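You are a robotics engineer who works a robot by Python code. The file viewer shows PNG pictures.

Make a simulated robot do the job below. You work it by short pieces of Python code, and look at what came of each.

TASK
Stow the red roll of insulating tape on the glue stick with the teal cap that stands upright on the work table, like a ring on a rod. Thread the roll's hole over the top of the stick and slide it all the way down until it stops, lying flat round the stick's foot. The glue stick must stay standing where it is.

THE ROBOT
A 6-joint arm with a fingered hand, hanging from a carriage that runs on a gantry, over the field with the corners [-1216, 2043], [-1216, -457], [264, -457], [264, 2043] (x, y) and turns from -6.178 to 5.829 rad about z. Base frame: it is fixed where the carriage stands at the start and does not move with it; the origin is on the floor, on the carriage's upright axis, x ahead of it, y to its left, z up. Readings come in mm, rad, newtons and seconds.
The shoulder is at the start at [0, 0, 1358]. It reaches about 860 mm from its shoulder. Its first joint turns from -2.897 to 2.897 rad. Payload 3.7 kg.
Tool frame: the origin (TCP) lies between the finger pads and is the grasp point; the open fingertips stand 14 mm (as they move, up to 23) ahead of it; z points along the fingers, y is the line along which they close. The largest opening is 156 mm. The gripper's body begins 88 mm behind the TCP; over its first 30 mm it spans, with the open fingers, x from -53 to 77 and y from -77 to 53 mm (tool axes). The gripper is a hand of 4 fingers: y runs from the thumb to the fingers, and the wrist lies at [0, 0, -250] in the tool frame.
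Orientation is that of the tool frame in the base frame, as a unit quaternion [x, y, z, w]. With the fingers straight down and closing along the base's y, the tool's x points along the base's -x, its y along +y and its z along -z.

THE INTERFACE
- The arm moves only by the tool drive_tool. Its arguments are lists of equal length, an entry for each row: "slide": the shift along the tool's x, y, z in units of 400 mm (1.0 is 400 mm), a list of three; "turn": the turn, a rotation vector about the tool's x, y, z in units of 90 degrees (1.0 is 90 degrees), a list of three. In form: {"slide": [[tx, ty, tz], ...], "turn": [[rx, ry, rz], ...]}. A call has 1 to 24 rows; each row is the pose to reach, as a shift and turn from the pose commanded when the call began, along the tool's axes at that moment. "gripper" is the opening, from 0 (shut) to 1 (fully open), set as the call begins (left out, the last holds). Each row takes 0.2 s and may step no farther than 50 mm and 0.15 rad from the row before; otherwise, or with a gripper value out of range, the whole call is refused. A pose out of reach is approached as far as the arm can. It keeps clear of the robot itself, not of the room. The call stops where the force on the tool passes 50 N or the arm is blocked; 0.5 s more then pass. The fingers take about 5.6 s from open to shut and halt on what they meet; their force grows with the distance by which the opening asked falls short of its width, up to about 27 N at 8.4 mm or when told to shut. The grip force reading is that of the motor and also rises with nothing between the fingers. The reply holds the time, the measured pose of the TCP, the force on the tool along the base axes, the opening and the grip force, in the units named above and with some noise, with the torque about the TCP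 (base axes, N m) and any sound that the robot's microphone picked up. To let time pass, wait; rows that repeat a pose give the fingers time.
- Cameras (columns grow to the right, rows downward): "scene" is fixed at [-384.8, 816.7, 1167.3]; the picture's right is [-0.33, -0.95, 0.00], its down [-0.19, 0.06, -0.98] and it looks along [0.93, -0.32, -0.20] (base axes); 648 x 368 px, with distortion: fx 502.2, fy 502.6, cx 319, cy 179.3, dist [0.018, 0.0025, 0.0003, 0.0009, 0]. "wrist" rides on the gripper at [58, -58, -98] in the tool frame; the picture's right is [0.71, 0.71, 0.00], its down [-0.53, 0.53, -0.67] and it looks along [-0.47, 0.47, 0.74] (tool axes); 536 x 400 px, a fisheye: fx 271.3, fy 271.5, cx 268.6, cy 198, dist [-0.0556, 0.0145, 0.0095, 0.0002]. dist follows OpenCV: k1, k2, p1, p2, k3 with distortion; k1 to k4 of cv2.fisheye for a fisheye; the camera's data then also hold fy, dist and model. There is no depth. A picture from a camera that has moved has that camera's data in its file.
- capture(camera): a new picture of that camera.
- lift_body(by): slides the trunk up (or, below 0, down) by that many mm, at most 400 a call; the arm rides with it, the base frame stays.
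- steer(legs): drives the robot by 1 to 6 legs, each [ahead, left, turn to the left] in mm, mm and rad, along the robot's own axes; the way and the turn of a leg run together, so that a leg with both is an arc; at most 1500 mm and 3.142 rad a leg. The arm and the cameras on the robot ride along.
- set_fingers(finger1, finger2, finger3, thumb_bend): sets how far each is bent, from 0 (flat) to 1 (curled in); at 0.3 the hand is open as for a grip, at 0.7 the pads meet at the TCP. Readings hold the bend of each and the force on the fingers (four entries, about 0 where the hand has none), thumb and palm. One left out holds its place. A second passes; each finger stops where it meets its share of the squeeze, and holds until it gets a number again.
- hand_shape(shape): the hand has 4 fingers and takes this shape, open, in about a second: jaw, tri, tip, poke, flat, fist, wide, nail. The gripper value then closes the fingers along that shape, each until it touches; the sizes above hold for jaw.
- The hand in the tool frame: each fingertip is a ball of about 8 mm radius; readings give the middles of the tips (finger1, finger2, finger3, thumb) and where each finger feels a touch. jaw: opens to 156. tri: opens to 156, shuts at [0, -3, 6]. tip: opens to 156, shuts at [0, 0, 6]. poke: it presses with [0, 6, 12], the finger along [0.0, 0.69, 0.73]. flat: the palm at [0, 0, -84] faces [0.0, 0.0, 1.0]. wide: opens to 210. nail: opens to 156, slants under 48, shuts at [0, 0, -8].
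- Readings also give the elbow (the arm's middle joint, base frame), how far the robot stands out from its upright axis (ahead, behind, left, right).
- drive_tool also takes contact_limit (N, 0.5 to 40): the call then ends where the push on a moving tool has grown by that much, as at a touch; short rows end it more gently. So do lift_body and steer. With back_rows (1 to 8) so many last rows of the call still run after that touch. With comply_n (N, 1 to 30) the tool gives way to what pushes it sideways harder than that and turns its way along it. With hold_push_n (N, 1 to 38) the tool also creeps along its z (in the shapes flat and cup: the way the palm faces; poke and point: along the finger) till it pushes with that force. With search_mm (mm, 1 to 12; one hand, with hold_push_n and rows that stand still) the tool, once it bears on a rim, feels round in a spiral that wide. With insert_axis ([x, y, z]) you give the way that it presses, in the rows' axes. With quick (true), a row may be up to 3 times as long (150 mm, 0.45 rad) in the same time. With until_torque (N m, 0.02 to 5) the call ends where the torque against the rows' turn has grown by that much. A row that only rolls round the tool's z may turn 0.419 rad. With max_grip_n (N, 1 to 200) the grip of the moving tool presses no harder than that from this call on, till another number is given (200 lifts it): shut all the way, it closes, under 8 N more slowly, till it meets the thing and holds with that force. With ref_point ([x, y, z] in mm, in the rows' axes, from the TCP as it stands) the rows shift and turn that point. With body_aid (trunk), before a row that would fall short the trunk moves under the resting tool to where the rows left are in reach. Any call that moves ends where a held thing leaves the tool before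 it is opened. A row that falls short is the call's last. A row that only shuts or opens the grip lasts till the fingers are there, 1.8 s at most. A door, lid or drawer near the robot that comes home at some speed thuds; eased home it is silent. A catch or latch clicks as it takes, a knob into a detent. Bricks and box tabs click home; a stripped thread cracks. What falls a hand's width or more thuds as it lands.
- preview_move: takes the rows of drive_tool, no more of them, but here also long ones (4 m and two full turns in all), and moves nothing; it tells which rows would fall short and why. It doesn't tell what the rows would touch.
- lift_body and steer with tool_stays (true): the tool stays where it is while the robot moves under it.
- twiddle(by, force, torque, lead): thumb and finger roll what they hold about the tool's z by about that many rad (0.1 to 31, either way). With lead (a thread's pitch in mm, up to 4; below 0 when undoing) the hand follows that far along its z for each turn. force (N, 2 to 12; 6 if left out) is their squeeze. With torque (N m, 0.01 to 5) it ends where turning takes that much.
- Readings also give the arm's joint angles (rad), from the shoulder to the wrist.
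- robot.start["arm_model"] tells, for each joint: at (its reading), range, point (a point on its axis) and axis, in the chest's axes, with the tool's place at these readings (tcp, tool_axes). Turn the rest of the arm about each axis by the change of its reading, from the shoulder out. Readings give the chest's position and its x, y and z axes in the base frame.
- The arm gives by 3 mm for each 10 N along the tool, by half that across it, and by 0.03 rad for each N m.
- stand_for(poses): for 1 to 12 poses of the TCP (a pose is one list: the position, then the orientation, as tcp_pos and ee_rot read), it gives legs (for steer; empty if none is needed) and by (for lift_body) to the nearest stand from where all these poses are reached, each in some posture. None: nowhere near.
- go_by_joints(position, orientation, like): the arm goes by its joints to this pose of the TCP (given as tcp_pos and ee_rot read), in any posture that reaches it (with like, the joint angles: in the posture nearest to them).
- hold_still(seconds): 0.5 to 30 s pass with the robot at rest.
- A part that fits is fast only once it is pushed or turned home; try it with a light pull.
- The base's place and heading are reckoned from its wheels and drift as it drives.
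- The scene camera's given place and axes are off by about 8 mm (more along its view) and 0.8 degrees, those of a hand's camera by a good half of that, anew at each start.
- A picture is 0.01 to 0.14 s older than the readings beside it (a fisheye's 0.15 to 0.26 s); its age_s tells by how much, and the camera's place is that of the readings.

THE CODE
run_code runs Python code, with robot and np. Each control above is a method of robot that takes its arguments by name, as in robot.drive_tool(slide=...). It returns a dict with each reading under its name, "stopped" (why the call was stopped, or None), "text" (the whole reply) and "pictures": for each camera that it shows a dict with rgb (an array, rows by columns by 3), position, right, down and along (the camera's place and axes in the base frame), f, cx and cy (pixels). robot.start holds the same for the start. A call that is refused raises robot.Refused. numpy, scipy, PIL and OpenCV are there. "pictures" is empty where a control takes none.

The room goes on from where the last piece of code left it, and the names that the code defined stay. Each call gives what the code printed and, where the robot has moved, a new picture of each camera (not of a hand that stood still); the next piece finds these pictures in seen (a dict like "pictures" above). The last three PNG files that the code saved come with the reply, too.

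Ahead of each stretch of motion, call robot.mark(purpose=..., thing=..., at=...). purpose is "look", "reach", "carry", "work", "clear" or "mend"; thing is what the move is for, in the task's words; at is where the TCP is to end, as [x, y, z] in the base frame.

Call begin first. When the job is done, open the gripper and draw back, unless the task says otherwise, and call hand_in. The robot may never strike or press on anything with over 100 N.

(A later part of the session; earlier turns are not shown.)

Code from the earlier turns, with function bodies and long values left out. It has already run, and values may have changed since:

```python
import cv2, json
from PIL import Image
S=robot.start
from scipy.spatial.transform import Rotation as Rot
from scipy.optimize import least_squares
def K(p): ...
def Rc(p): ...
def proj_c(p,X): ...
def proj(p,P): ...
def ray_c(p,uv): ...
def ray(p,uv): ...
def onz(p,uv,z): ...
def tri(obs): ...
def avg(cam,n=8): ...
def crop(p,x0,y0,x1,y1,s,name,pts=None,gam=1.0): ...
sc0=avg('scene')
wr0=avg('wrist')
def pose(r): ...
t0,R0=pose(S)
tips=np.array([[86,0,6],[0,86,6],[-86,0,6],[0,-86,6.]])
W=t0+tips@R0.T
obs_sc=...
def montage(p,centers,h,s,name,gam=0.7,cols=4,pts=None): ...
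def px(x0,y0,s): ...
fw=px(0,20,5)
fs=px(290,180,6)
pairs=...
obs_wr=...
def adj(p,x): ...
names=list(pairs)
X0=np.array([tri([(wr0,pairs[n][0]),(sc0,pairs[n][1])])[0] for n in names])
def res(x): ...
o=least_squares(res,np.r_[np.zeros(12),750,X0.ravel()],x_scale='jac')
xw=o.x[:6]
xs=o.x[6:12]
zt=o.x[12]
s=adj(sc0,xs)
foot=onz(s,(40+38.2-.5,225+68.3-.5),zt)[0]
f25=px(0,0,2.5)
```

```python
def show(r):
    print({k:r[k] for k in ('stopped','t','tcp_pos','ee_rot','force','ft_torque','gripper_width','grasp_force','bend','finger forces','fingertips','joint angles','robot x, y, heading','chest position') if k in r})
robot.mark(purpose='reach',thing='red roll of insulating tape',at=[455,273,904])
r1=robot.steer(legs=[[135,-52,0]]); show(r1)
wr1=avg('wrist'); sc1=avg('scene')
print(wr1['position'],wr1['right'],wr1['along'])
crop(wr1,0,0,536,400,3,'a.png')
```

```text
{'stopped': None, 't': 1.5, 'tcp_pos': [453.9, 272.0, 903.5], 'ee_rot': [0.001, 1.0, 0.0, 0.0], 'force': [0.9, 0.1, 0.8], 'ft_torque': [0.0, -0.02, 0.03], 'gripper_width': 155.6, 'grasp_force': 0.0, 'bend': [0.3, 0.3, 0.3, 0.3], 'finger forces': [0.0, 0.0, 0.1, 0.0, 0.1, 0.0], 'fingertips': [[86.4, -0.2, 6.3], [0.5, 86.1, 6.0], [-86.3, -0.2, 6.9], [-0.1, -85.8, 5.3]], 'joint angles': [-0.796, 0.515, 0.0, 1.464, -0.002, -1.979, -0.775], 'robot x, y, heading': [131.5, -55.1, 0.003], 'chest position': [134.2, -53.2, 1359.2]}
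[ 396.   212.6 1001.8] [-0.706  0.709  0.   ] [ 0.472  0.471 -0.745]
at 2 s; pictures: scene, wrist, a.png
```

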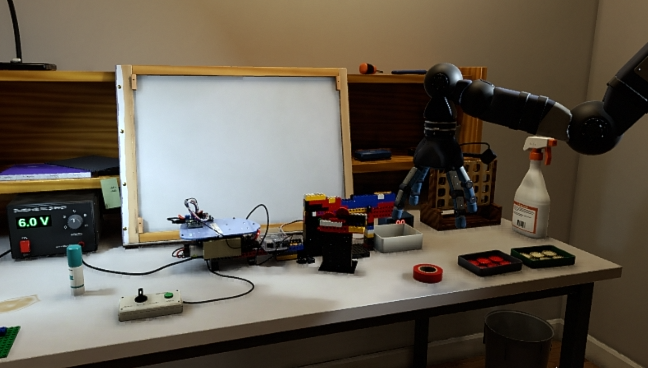

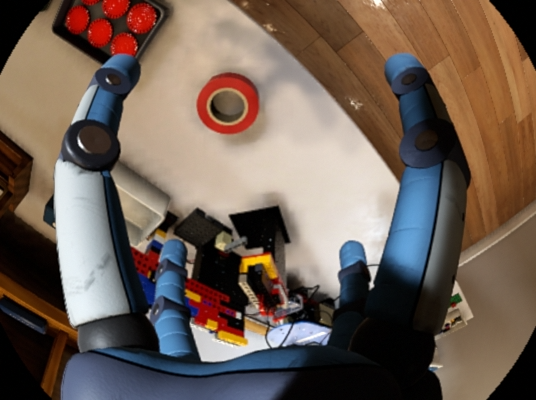

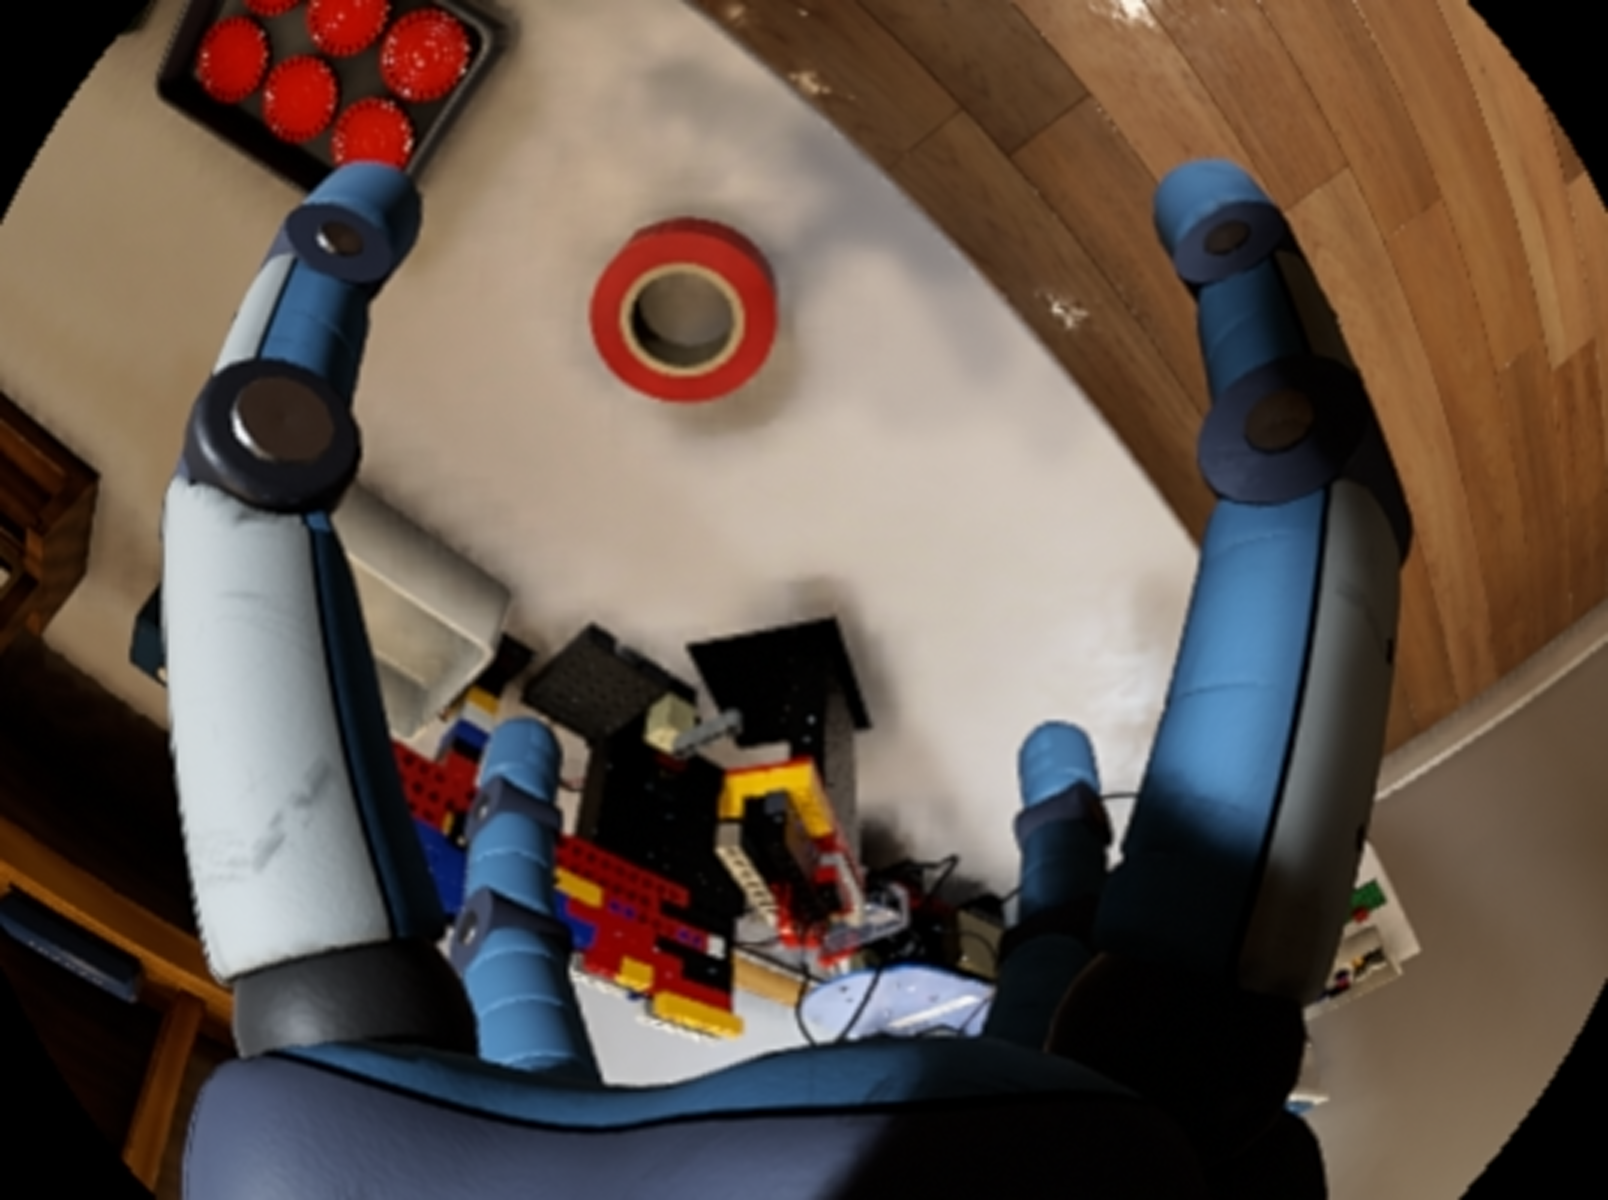

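```python
from scipy.ndimage import map_coordinates, gaussian_filter1d
def circ(c,r,a): return np.c_[c[0]+r*np.cos(a),c[1]+r*np.sin(a),np.full(len(a),c[2])]
def samp(im,uv): return map_coordinates(im,[uv[:,1],uv[:,0]],order=3,mode='nearest',prefilter=False)
from scipy.ndimage import spline_filter
def edges(p,c,r,dr,angs,chan,sign,thr=0):
    im=spline_filter(chan(p['rgb'].astype(float)),3,mode='nearest'); out=[]
    rr=np.linspace(r-dr,r+dr,61)
    for a in angs:
        P=np.c_[c[0]+rr*np.cos(a),c[1]+rr*np.sin(a),np.full(len(rr),c[2])]
        uv=proj(p,P); v=samp(im,uv); g=sign*np.gradient(gaussian_filter1d(v,2,mode='nearest'))
        i=np.argmax(g)
        if 3<i<len(rr)-4 and g[i]/np.linalg.norm(uv[1]-uv[0])>thr: out.append(uv[i])
    return np.array(out)
def fitc(P):
    o=least_squares(lambda x:np.hypot(P[:,0]-x[0],P[:,1]-x[1])-x[2],[*P[:,:2].mean(0),20],loss='soft_l1',f_scale=.2)
    return o.x,np.median(abs(o.fun))
G=lambda im:im[...,1]; RR=lambda im:im[...,0]
A=np.radians(np.arange(0,360,5))
w0=adj(wr0,xw); w1=adj(wr1,xw)
c1=onz(w1,(227.5,106),759)[0]; c0=onz(w0,(125.2,158.4),759)[0]; print(c0,c1)
e1=edges(w1,c1,20,2.5,A,G,-1,20); e0=edges(w0,c0,20,2.5,A,G,-1,30)
ei=edges(w1,c1,17.5,2.5,A,RR,1,20); eo=edges(w1,c1,30,3,np.radians(np.arange(-50,100,5)),G,1,20); eb=edges(w1,c1-[0,0,19],30,3,np.radians(np.arange(150,260,5)),G,1,20)
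print(fitc(onz(w0,e0,759)),fitc(onz(w1,e1,759)),fitc(onz(w1,ei,759)),fitc(onz(w1,eo,759)),fitc(onz(w1,eb,740)))
cc=fitc(onz(w1,e1,759))[0]
print(np.median(np.linalg.norm(onz(w1,eo,759)[:,:2]-cc[:2],axis=1)),np.median(np.linalg.norm(onz(w1,eb,740)[:,:2]-cc[:2],axis=1)))
crop(wr1,185,62,272,145,11,'a.png',pts=[(e1,(0,0,255)),(ei,(0,255,0)),(eo,(0,255,255)),(eb,(255,255,0))])
montage(wr1,[(230,215),(278,206),(290,241),(100,32),(78,20),(268,255),(245,340),(32,160)],15,10,'b.png')
crop(sc1,380,150,500,240,9,'c.png',gam=0.6)
```

```text
[492.166 258.424 759.   ] [493.654 257.552 759.   ]
(array([494.039, 257.891,  20.441]), np.float64(0.15500704723200798)) (array([494.618, 257.387,  20.611]), np.float64(0.08708810829649849)) (array([494.537, 257.331,  17.266]), np.float64(0.11086728271276591)) (array([494.538, 257.225,  30.948]), np.float64(0.07519119547315434)) (array([495.251, 257.34 ,  31.56 ]), np.float64(0.13571315035383513))
30.83982069273955 31.040657699284893
at 2 s; pictures: a.png, b.png, c.png
```

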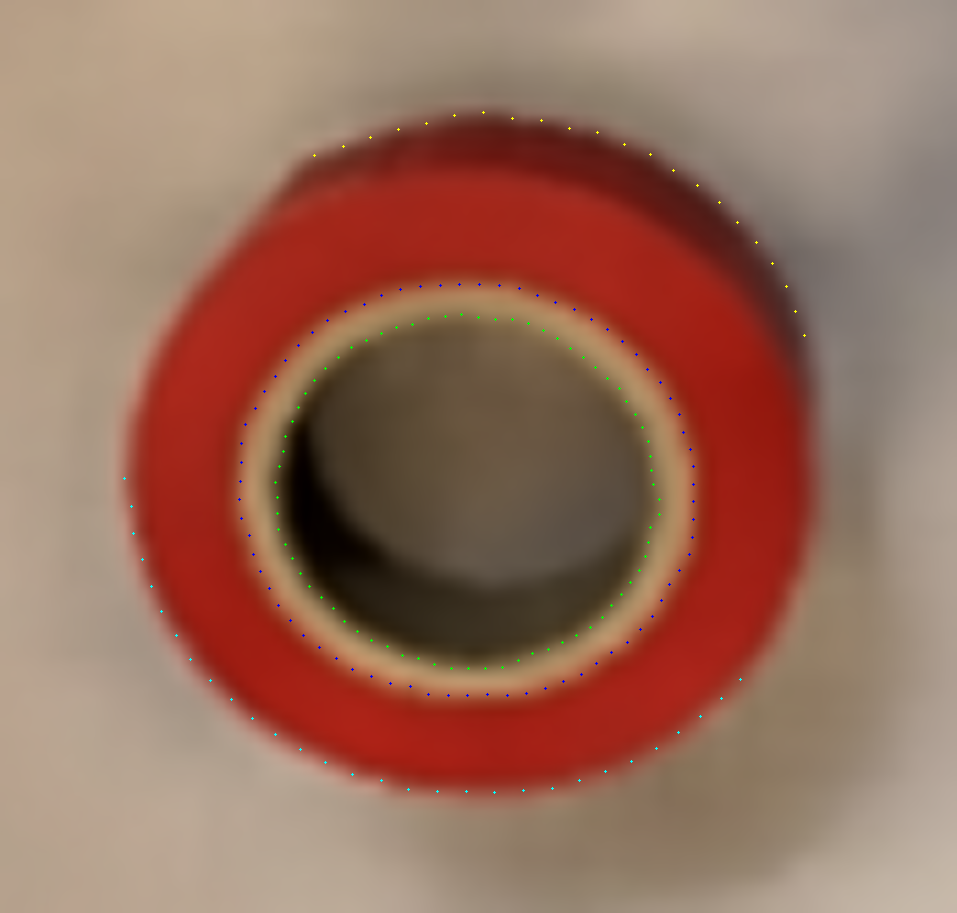

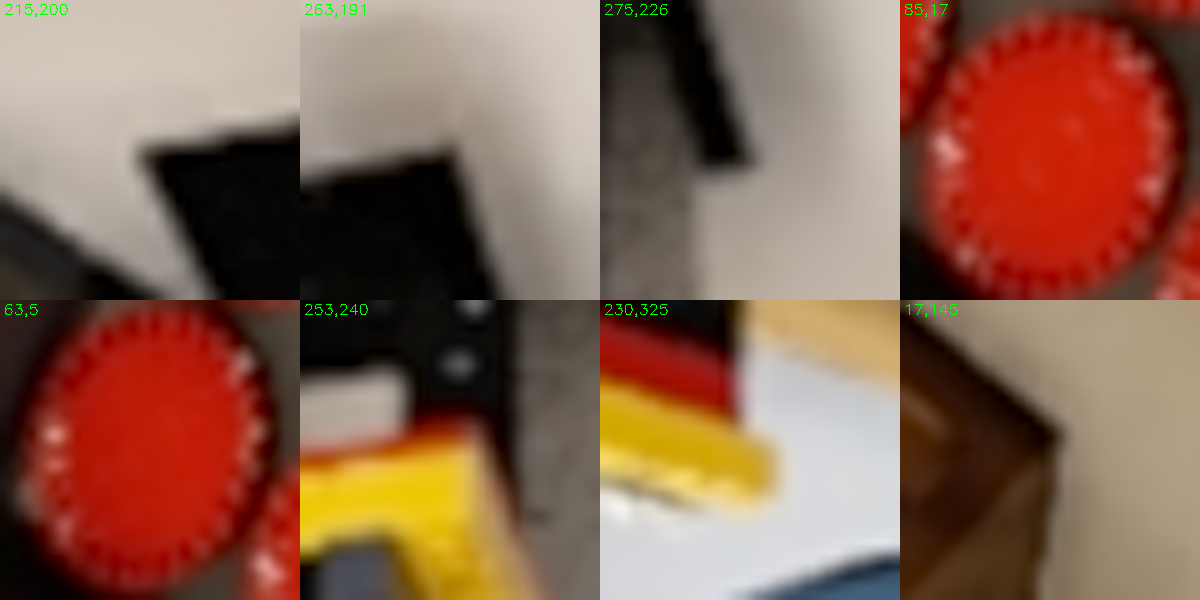

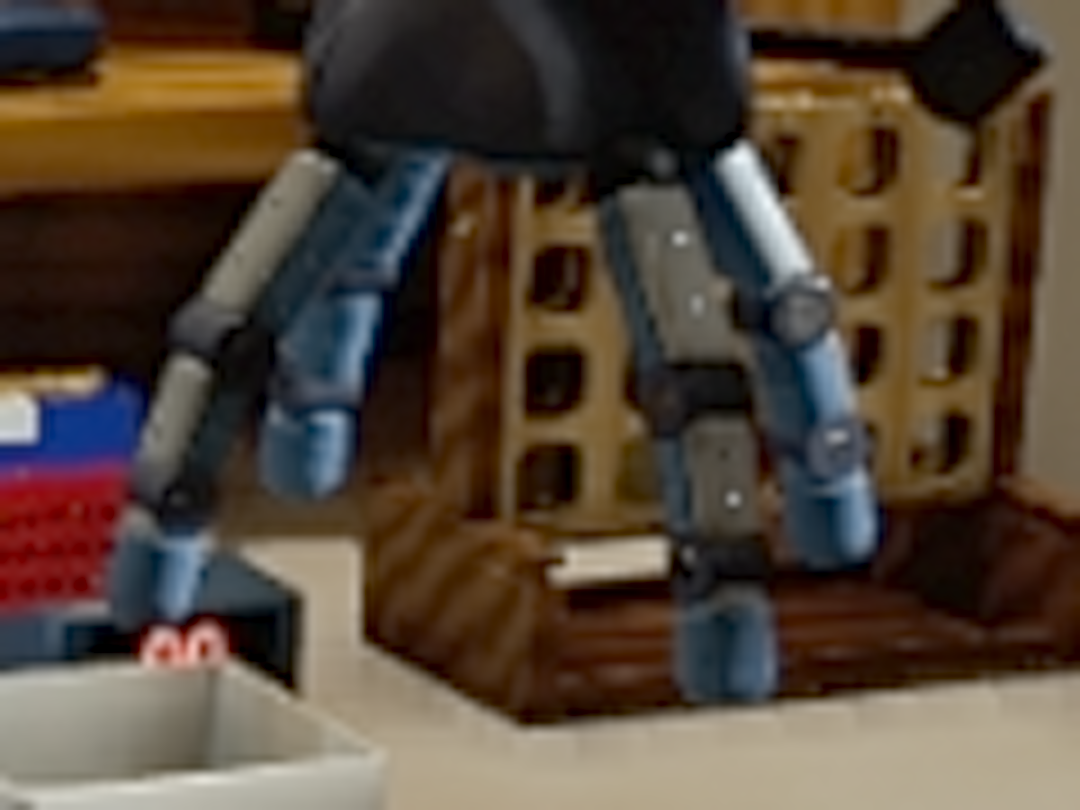

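```python
s=adj(sc0,xs)
print('lego',tri([(w1,(270,254)),(s,fs(440,305))]),tri([(w1,(286,305)),(s,fs(180,250))]),tri([(w1,(246,343)),(s,fs(95,100))]))
def Rdown(yaw): return Rot.from_euler('z',yaw,degrees=True).as_matrix()@np.diag([-1.,1,-1])
def rows(t,R,Ps,Rs=None):
    sl=[(R.T@(np.array(P)-t)/400).tolist() for P in Ps]
    tu=[(Rot.from_matrix(R.T@Q).as_rotvec()/(np.pi/2)).tolist() for Q in Rs] if Rs is not None else [[0,0,0]]*len(Ps)
    return dict(slide=sl,turn=tu)
ease=lambda u:u*u*(3-2*u)
t1,R1=pose(r1)
goal=np.array([494.5,257.4,812.]); n=14; u=ease(np.arange(1,n+1)/n)
mid=np.array([goal[0],goal[1],870.])
Ps=[(1-a)**2*t1+2*a*(1-a)*mid+a*a*goal for a in u]
rv=Rot.from_matrix(R1.T@Rdown(65)).as_rotvec()
Rs=[R1@Rot.from_rotvec(rv*a).as_matrix() for a in u]
rw=rows(t1,R1,Ps,Rs)
print(robot.preview_move(**rows(t1,R1,Ps+[goal-[0,0,50]],Rs+[Rs[-1]]))['text'])
```

```text
lego (array([557.151, 381.1  , 835.32 ]), [np.float64(1.101600248109268), np.float64(1.1016002481092444)]) (array([607.758, 462.663, 849.569]), [np.float64(0.029582239263917773), np.float64(0.029582239263962914)]) (array([691.397, 468.326, 885.403]), [np.float64(0.7700229148094421), np.float64(0.7700229148095403)])
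every row is in reach
fingertips at the last pose, as now bent (base frame): [[458.0, 179.0, 756.0], [417.0, 293.0, 756.0], [531.0, 335.0, 756.0], [573.0, 221.0, 756.0]]
at 2 s; pictures: scene, wrist
```

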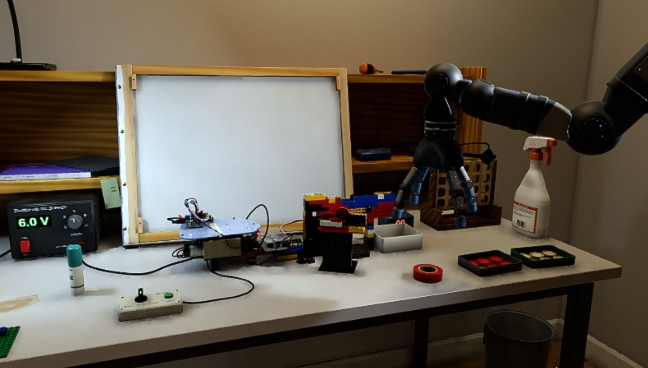

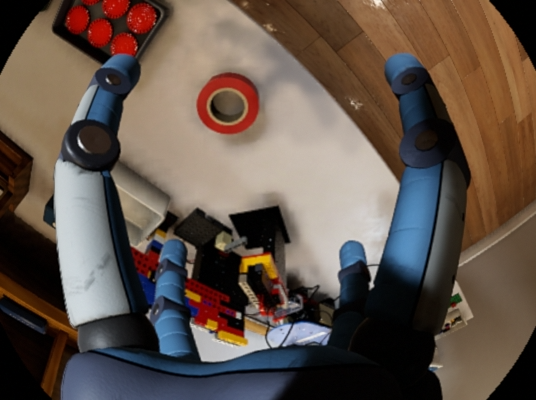

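```python
robot.mark(purpose='reach',thing='red roll of insulating tape',at=goal.tolist())
r2=robot.drive_tool(**rw,gripper=0.56); show(r2)
wr2=avg('wrist'); sc2=avg('scene')
print(wr2['position'],wr2['right'],wr2['along'])
w2=adj(wr2,xw)
c=np.array([494.5,257.4,759])
e2=edges(w2,c,20.5,3,A,G,-1,20)
for z in (755,759,763): print(z,[fitc(onz(w,e,z))[0] for w,e in((w0,e0),(w1,e1),(w2,e2))])
crop(wr2,0,0,536,400,3,'a.png',pts=[(e2,(0,0,255))])
crop(sc2,370,190,490,300,9,'c.png',gam=0.6)
```

```text
{'stopped': None, 't': 4.7, 'tcp_pos': [494.1, 256.3, 811.7], 'ee_rot': [-0.537, 0.844, 0.0, 0.0], 'force': [0.1, -0.2, -0.9], 'ft_torque': [0.02, 0.02, 0.0], 'gripper_width': 87.1, 'grasp_force': 0.0, 'bend': [0.48, 0.48, 0.48, 0.48], 'finger forces': [0.0, 0.1, 0.0, 0.0, 0.0, 0.0], 'fingertips': [[51.4, -0.2, 5.9], [-0.7, 51.9, 5.9], [-52.1, 0.1, 6.8], [-0.1, -50.5, 5.2]], 'joint angles': [-0.714, 0.553, 0.0, 1.056, -0.002, -1.609, -1.99], 'robot x, y, heading': [131.8, -55.3, 0.003], 'chest position': [134.6, -53.3, 1359.2]}
[522.8 178.6 912.7] [-0.941 -0.34  -0.   ] [-0.227  0.629 -0.744]
755 [array([497.829, 257.696,  20.771]), array([496.217, 258.055,  20.945]), array([490.942, 263.604,  21.45 ])]
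759 [array([494.039, 257.891,  20.441]), array([494.618, 257.387,  20.611]), array([491.647, 261.539,  20.922])]
763 [array([490.25 , 258.086,  20.111]), array([493.019, 256.718,  20.278]), array([492.352, 259.474,  20.393])]
at 5 s; pictures: scene, wrist, a.png, c.png
```

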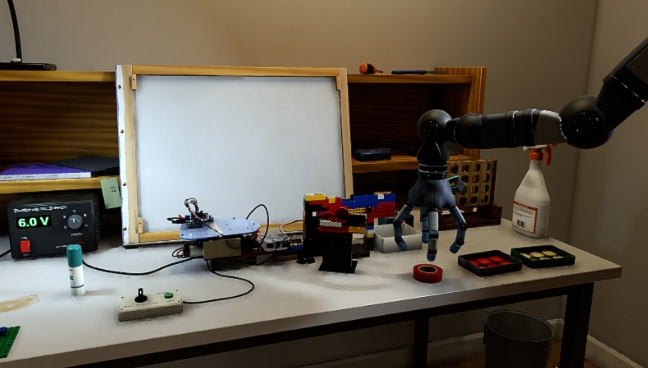

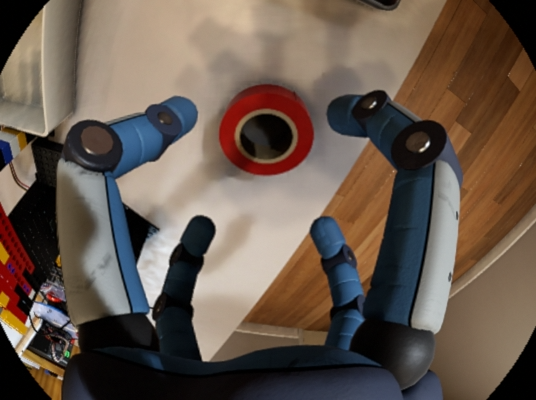

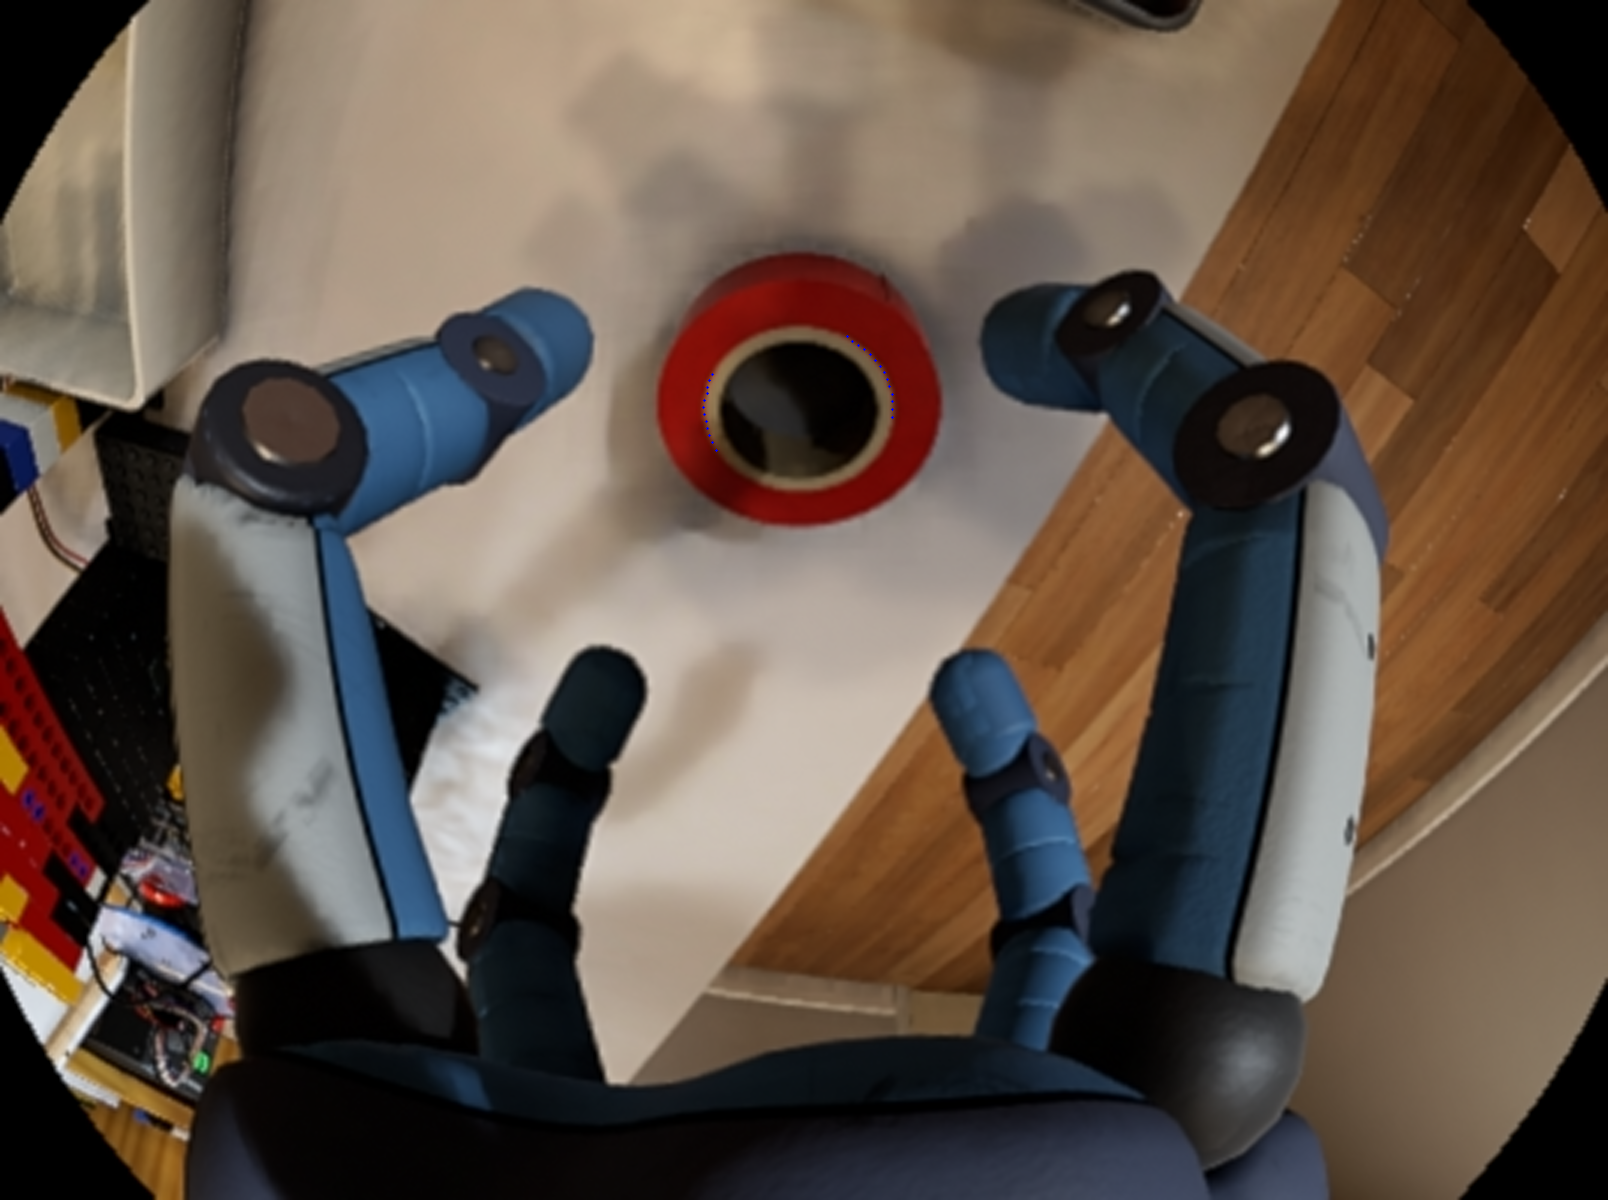

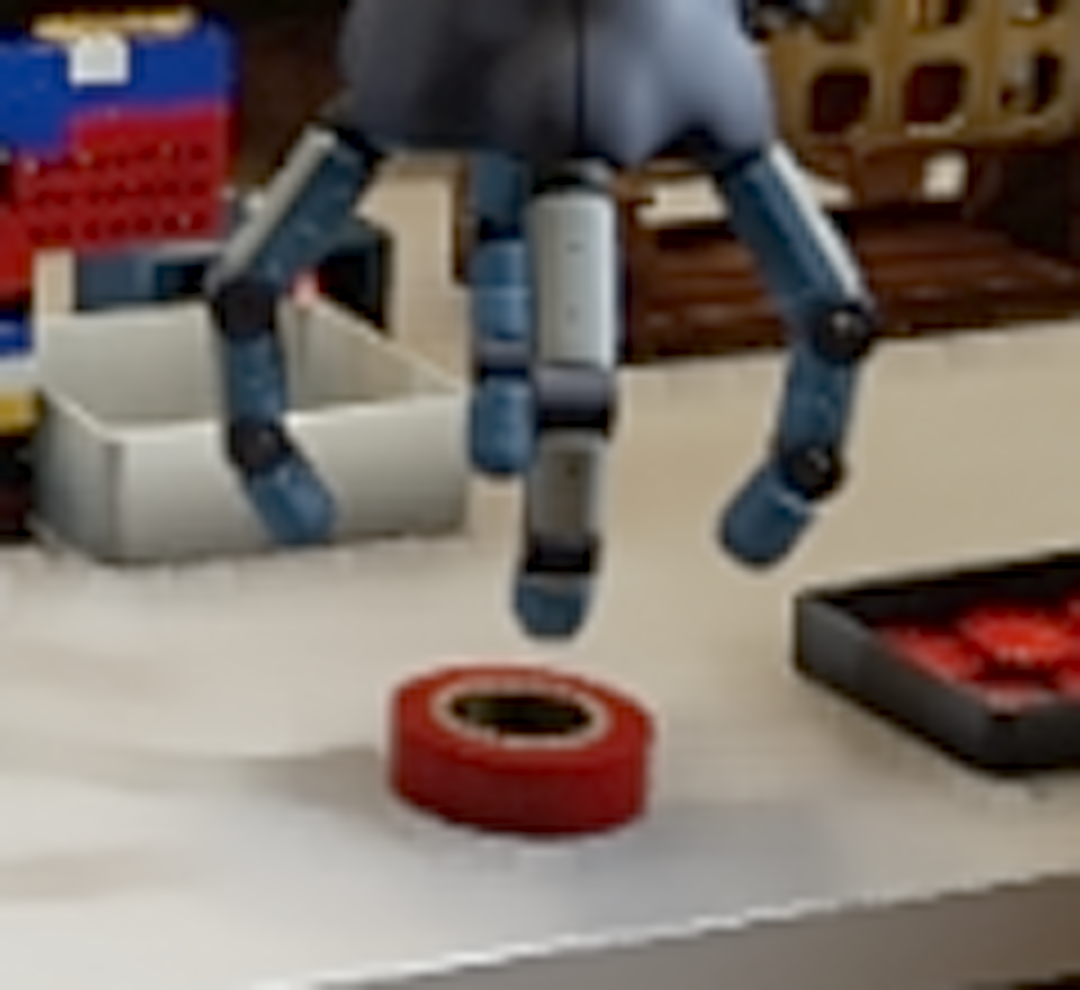

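```python
c=np.array([491.6,261.5,759])
e2=edges(w2,c,20.9,2,A,G,-1,10); ei2=edges(w2,c,17.8,2,A,RR,1,10)
eo2=edges(w2,c,31.2,2,np.radians(np.arange(30,190,5)),G,1,10); eb2=edges(w2,c-[0,0,19],31.2,3,np.radians(np.arange(240,345,5)),G,1,10)
print([fitc(onz(w2,e,759)) for e in (e2,ei2,eo2)],fitc(onz(w2,eb2,740)))
tips2=np.array([[51.6,0,6],[0,51.6,6],[-51.6,0,6],[0,-51.6,6.]])
t2,R2=pose(r2)
montage(wr2,[(180,113),(347,115),(200,232),(325,232)],28,10,'a.png',cols=2,pts=[(proj(w2,t2+tips2@R2.T),(255,255,0))])
crop(wr2,210,75,325,185,9,'b.png',pts=[(e2,(0,0,255)),(ei2,(0,255,0)),(eo2,(0,255,255)),(eb2,(255,255,0))],gam=.7)
for i in range(3):
    q=robot.capture(camera='wrist'); print({k:v for k,v in q.items() if k in('tcp_pos','ee_rot','t')},q['pictures']['wrist']['position'])
for p,r in((wr0,S),(wr1,r1),(wr2,r2)):
    t,R=pose(r); print(R.T@(p['position']-t),Rot.from_matrix(R.T@Rc(p)).as_rotvec())
```

```text
[(array([491.54 , 261.686,  20.949]), np.float64(0.07936067231644728)), (array([491.554, 261.712,  17.522]), np.float64(0.07059727899473955)), (array([491.587, 261.456,  31.619]), np.float64(0.09319306614965406))] (array([491.159, 262.042,  32.142]), np.float64(0.08111745607523346))
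{} [522.8 178.6 912.7]
{} [522.8 178.6 912.7]
{} [522.8 178.6 912.7]
[ 59.8 -58.7 -97.9] [-0.692 -0.288  0.75 ]
[ 57.781 -59.516 -98.3  ] [-0.691 -0.286  0.75 ]
[  58.223  -58.916 -101.   ] [-0.693 -0.288  0.75 ]
at 5 s; pictures: a.png, b.png
```

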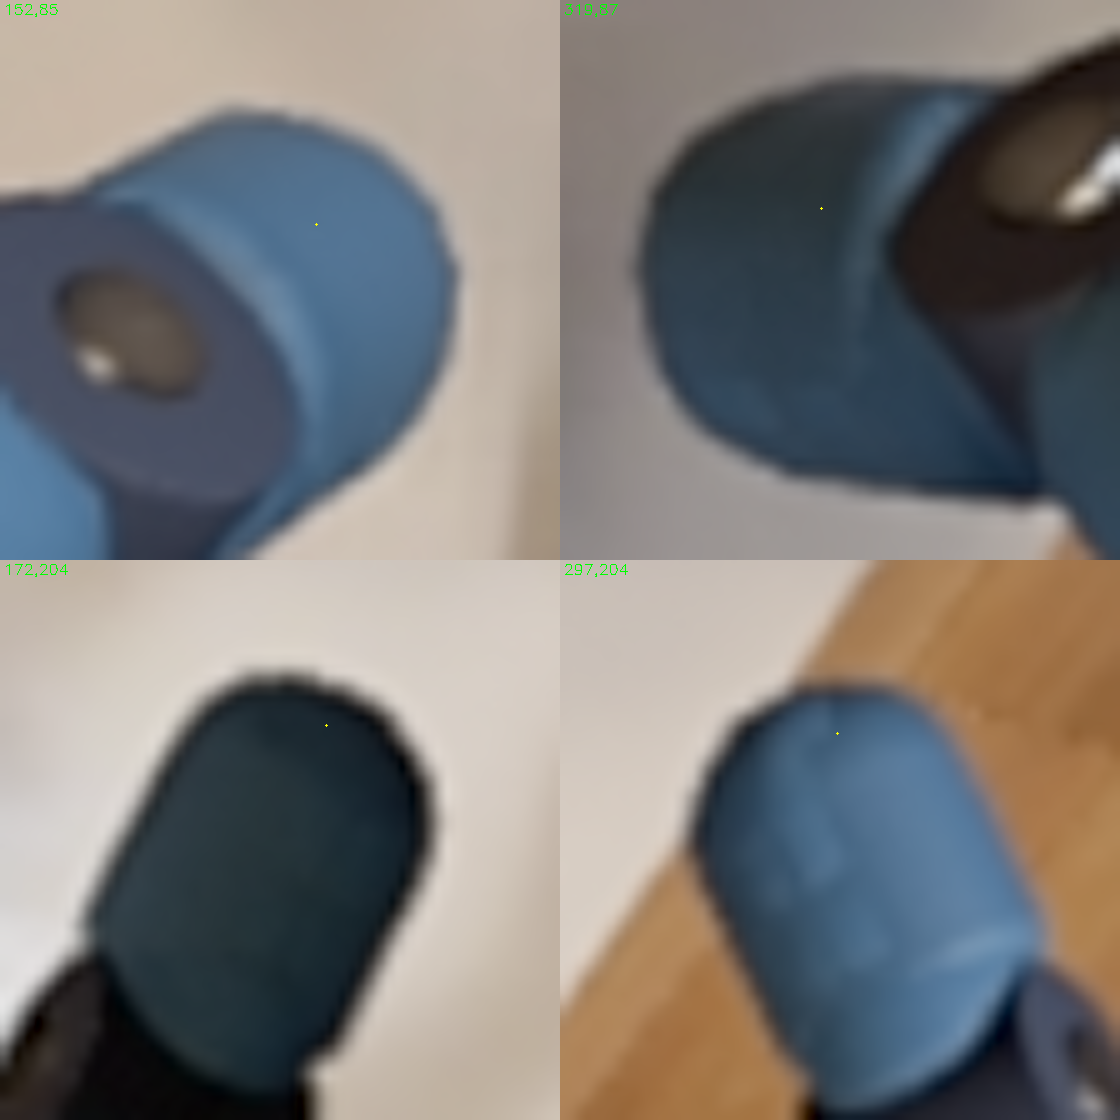

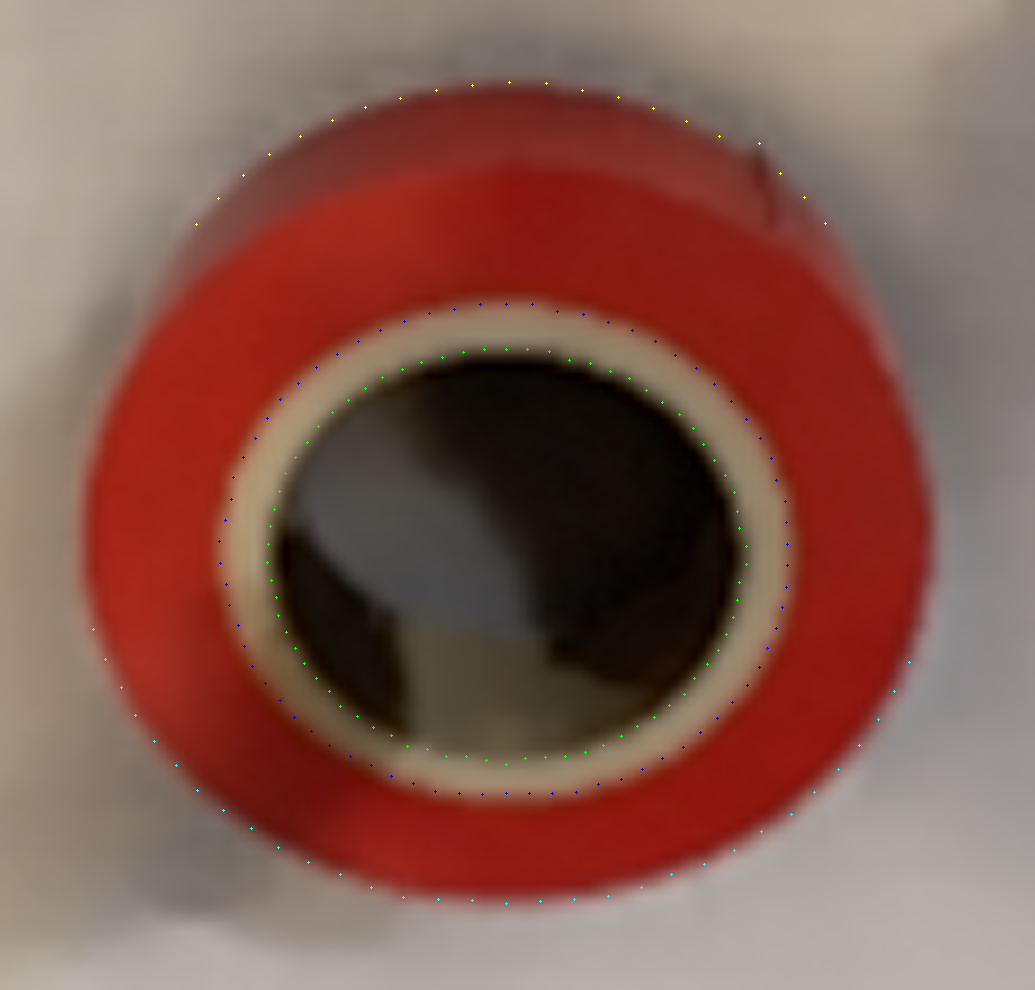

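```python
Rtc0=R0.T@Rc(wr0); ttc0=np.array([58.2,-58.2,-98.3])
def wcam(t,R,x,img=wr0):
    q=dict(img); q['position']=t+R@(ttc0+x[:3]); M=R@Rtc0@Rot.from_rotvec(x[3:6]).as_matrix(); q['right'],q['down'],q['along']=M.T; return q
m=lambda x0,y0,a,b:(x0+a/10-.5,y0+b/10-.5)
f3=px(0,0,3)
LM={n:{0:v[0],'s':v[1]} for n,v in pairs.items() if n!='roll'}
LM['b1'][1]=m(215,200,133,148); LM['b2'][1]=m(263,191,157,146); LM['b3'][1]=m(275,226,157,168); LM['c1'][1]=m(85,17,150,157); LM['c2'][1]=m(63,5,145,148)
LM['b1'][0]=m(145,225,87,133); LM['b2'][0]=m(145,225,452,73)
LM['b2'][2]=f3(482,688)
LM['wood']={0:fw(48,835),1:m(17,145,165,135),'s':fs(888,303)}
f9=px(380,150,9); g9=px(370,190,9)
tipobs_s={0:(tips,obs_sc),1:(tips,np.array([f9(727,660),f9(152,585),f9(306,458),f9(831,528)])),2:(tips2,np.array([g9(759,530),g9(551,600),g9(298,511),g9(503,440)]))}
tipobs_w={0:(tips,obs_wr),2:(tips2,np.array([m(319,87,268,272),m(297,204,270,262),m(172,204,300,252),m(152,85,280,285)]))}
PO={0:(np.array([319.1,325.4,903.7]),Rdown(0)),1:(np.array([453.7,271.8,903.8]),Rdown(-0.05)),2:(np.array([494.2,256.7,812.2]),Rdown(64.95))}
CE={0:[(e0,0,0)],1:[(e1,0,0),(ei,1,0),(eo,2,0),(eb,2,1)],2:[(e2,0,0),(ei2,1,0),(eo2,2,0),(eb2,2,1)]}
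ln=list(LM); L0=np.array([tri([(w0,LM[n][0]),(s,LM[n]['s'])])[0] for n in ln])
def res2(x,wt=1.5):
    xw_,xs_=x[:6],x[6:12]; c=x[12:15]; rad=x[15:18]; h=x[18]; dp=x[19:37].reshape(3,6); dz=x[37]; L=x[38:].reshape(-1,3)
    r=[xw_[:3]/3,xw_[3:]/0.006,xs_[:3]/np.array([6,6,10]),xs_[3:]/0.01,(dp/np.array([.5,.5,.5,.001,.001,.001])).ravel(),[dz/1.0]]
    cams={'s':adj(sc0,xs_)}; ps={}
    for k,(t,R) in PO.items():
        ps[k]=(t+dp[k,:3],Rot.from_rotvec(dp[k,3:]).as_matrix()@R); cams[k]=wcam(*ps[k],xw_)
    for k,(T,ob) in tipobs_s.items(): r.append((proj(cams['s'],ps[k][0]+(T+[0,0,dz])@ps[k][1].T)-ob).ravel()/0.6)
    for k,(T,ob) in tipobs_w.items(): r.append((proj(cams[k],ps[k][0]+(T+[0,0,dz])@ps[k][1].T)-ob).ravel()/wt)
    for n,X in zip(ln,L):
        for k,uv in LM[n].items(): r.append((proj(cams[k],X)[0]-uv)/0.6)
        if n in('b1','b2','b3','wood'): r.append([(X[2]-(c[2]-h)-.5)/1.0])
    r.append((proj(cams['s'],c)[0]-(427.4,268.8))/0.3)
    for k,l in CE.items():
        for e,i,b in l:
            d=np.linalg.norm(onz(cams[k],e,c[2]-h*b)[:,:2]-c[:2],axis=1)-rad[i]
            r.append(np.clip(d,-3,3)/0.5)
    return np.concatenate(r)
x0=np.r_[np.zeros(6),xs,493,258,760,20.6,17.3,31,19,np.zeros(19),L0.ravel()]
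for wt in (100,1.5):
    o=least_squares(res2,x0,x_scale='jac',loss='soft_l1',args=(wt,))
    sd=np.sqrt(np.diag(np.linalg.inv(o.jac.T@o.jac)))
    print(o.cost,'\n',o.x[:19],o.x[37],'\n',sd[:19])
XW=o.x[:6]; XS=o.x[6:12]; roll=o.x[12:15]; zt=roll[2]-o.x[18]
s=adj(sc0,XS); foot=onz(s,(40+38.2-.5,225+68.3-.5),zt)[0]; print(zt,foot,[(h,proj(s,foot+[0,0,h])) for h in (93,95,97)])
```

```text
35.972501314979 
 [  3.407   2.778  -1.624   0.004   0.001  -0.007   1.782  -0.892   4.013  -0.012   0.009  -0.01  491.438 257.621 758.674  20.403  17.085  30.669
  18.767] 0.17821862072647238 
 [0.923 1.14  1.56  0.004 0.003 0.003 3.235 3.133 4.037 0.003 0.003 0.004 0.697 0.658 1.466 0.098 0.091 0.162 0.53 ]
42.53330431050583 
 [  2.105   2.704  -2.704   0.006   0.004  -0.007   3.53    0.243   4.928  -0.01    0.007  -0.01  491.875 257.993 759.546  20.375  17.068  30.634
  18.915] 0.21271911698341486 
 [0.591 0.647 1.256 0.003 0.003 0.003 3.106 2.946 3.89  0.003 0.003 0.004 0.525 0.548 1.301 0.078 0.075 0.133 0.523]
740.6315919471681 [632.259 949.054 740.632] [(93, array([[ 73.476, 247.235]])), (95, array([[ 73.383, 246.236]])), (97, array([[ 73.289, 245.236]]))]
at 5 s; pictures: none, as the robot has not moved
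```

```python
cmd_t=np.array([494.3,256.9,812.1]); cmd_R=Rdown(65)
def move(P,n,Rg=None,prof=ease,**kw):
    global cmd_t,cmd_R
    P=np.array(P,float); u=prof(np.arange(1,n+1)/n); Rg=cmd_R if Rg is None else Rg
    rv=Rot.from_matrix(cmd_R.T@Rg).as_rotvec()
    r=robot.drive_tool(**rows(cmd_t,cmd_R,[cmd_t+(P-cmd_t)*a for a in u],[cmd_R@Rot.from_rotvec(rv*a).as_matrix() for a in u]),**kw)
    if r['stopped']: cmd_t=np.array(r['tcp_pos'],float)
    else: cmd_t=P; cmd_R=Rg
    show(r); return r
g=[491.7,257.8,758.2]
robot.mark(purpose='reach',thing='red roll of insulating tape',at=g)
r3=move(g,7,gripper=0.48)
wr3=avg('wrist'); sc3=avg('scene')
crop(wr3,130,80,400,290,5,'a.png',gam=.7)
crop(sc3,380,215,480,300,11,'c.png',gam=0.6)
```

```text
{'stopped': None, 't': 6.3, 'tcp_pos': [492.6, 256.9, 759.0], 'ee_rot': [-0.536, 0.844, 0.001, 0.0], 'force': [0.0, -0.2, -0.1], 'ft_torque': [0.02, 0.0, -0.04], 'gripper_width': 75.0, 'grasp_force': 0.1, 'bend': [0.51, 0.51, 0.51, 0.51], 'finger forces': [0.1, 0.0, 0.0, 0.0, 0.1, 0.1], 'fingertips': [[45.0, 0.2, 5.9], [0.3, 45.2, 6.0], [-45.1, -0.8, 6.1], [0.5, -46.1, 5.5]], 'joint angles': [-0.714, 0.604, 0.0, 0.759, -0.005, -1.363, -1.983], 'robot x, y, heading': [131.8, -55.3, 0.003], 'chest position': [134.5, -53.5, 1359.2]}
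at 6 s; pictures: scene, wrist, a.png, c.png
```

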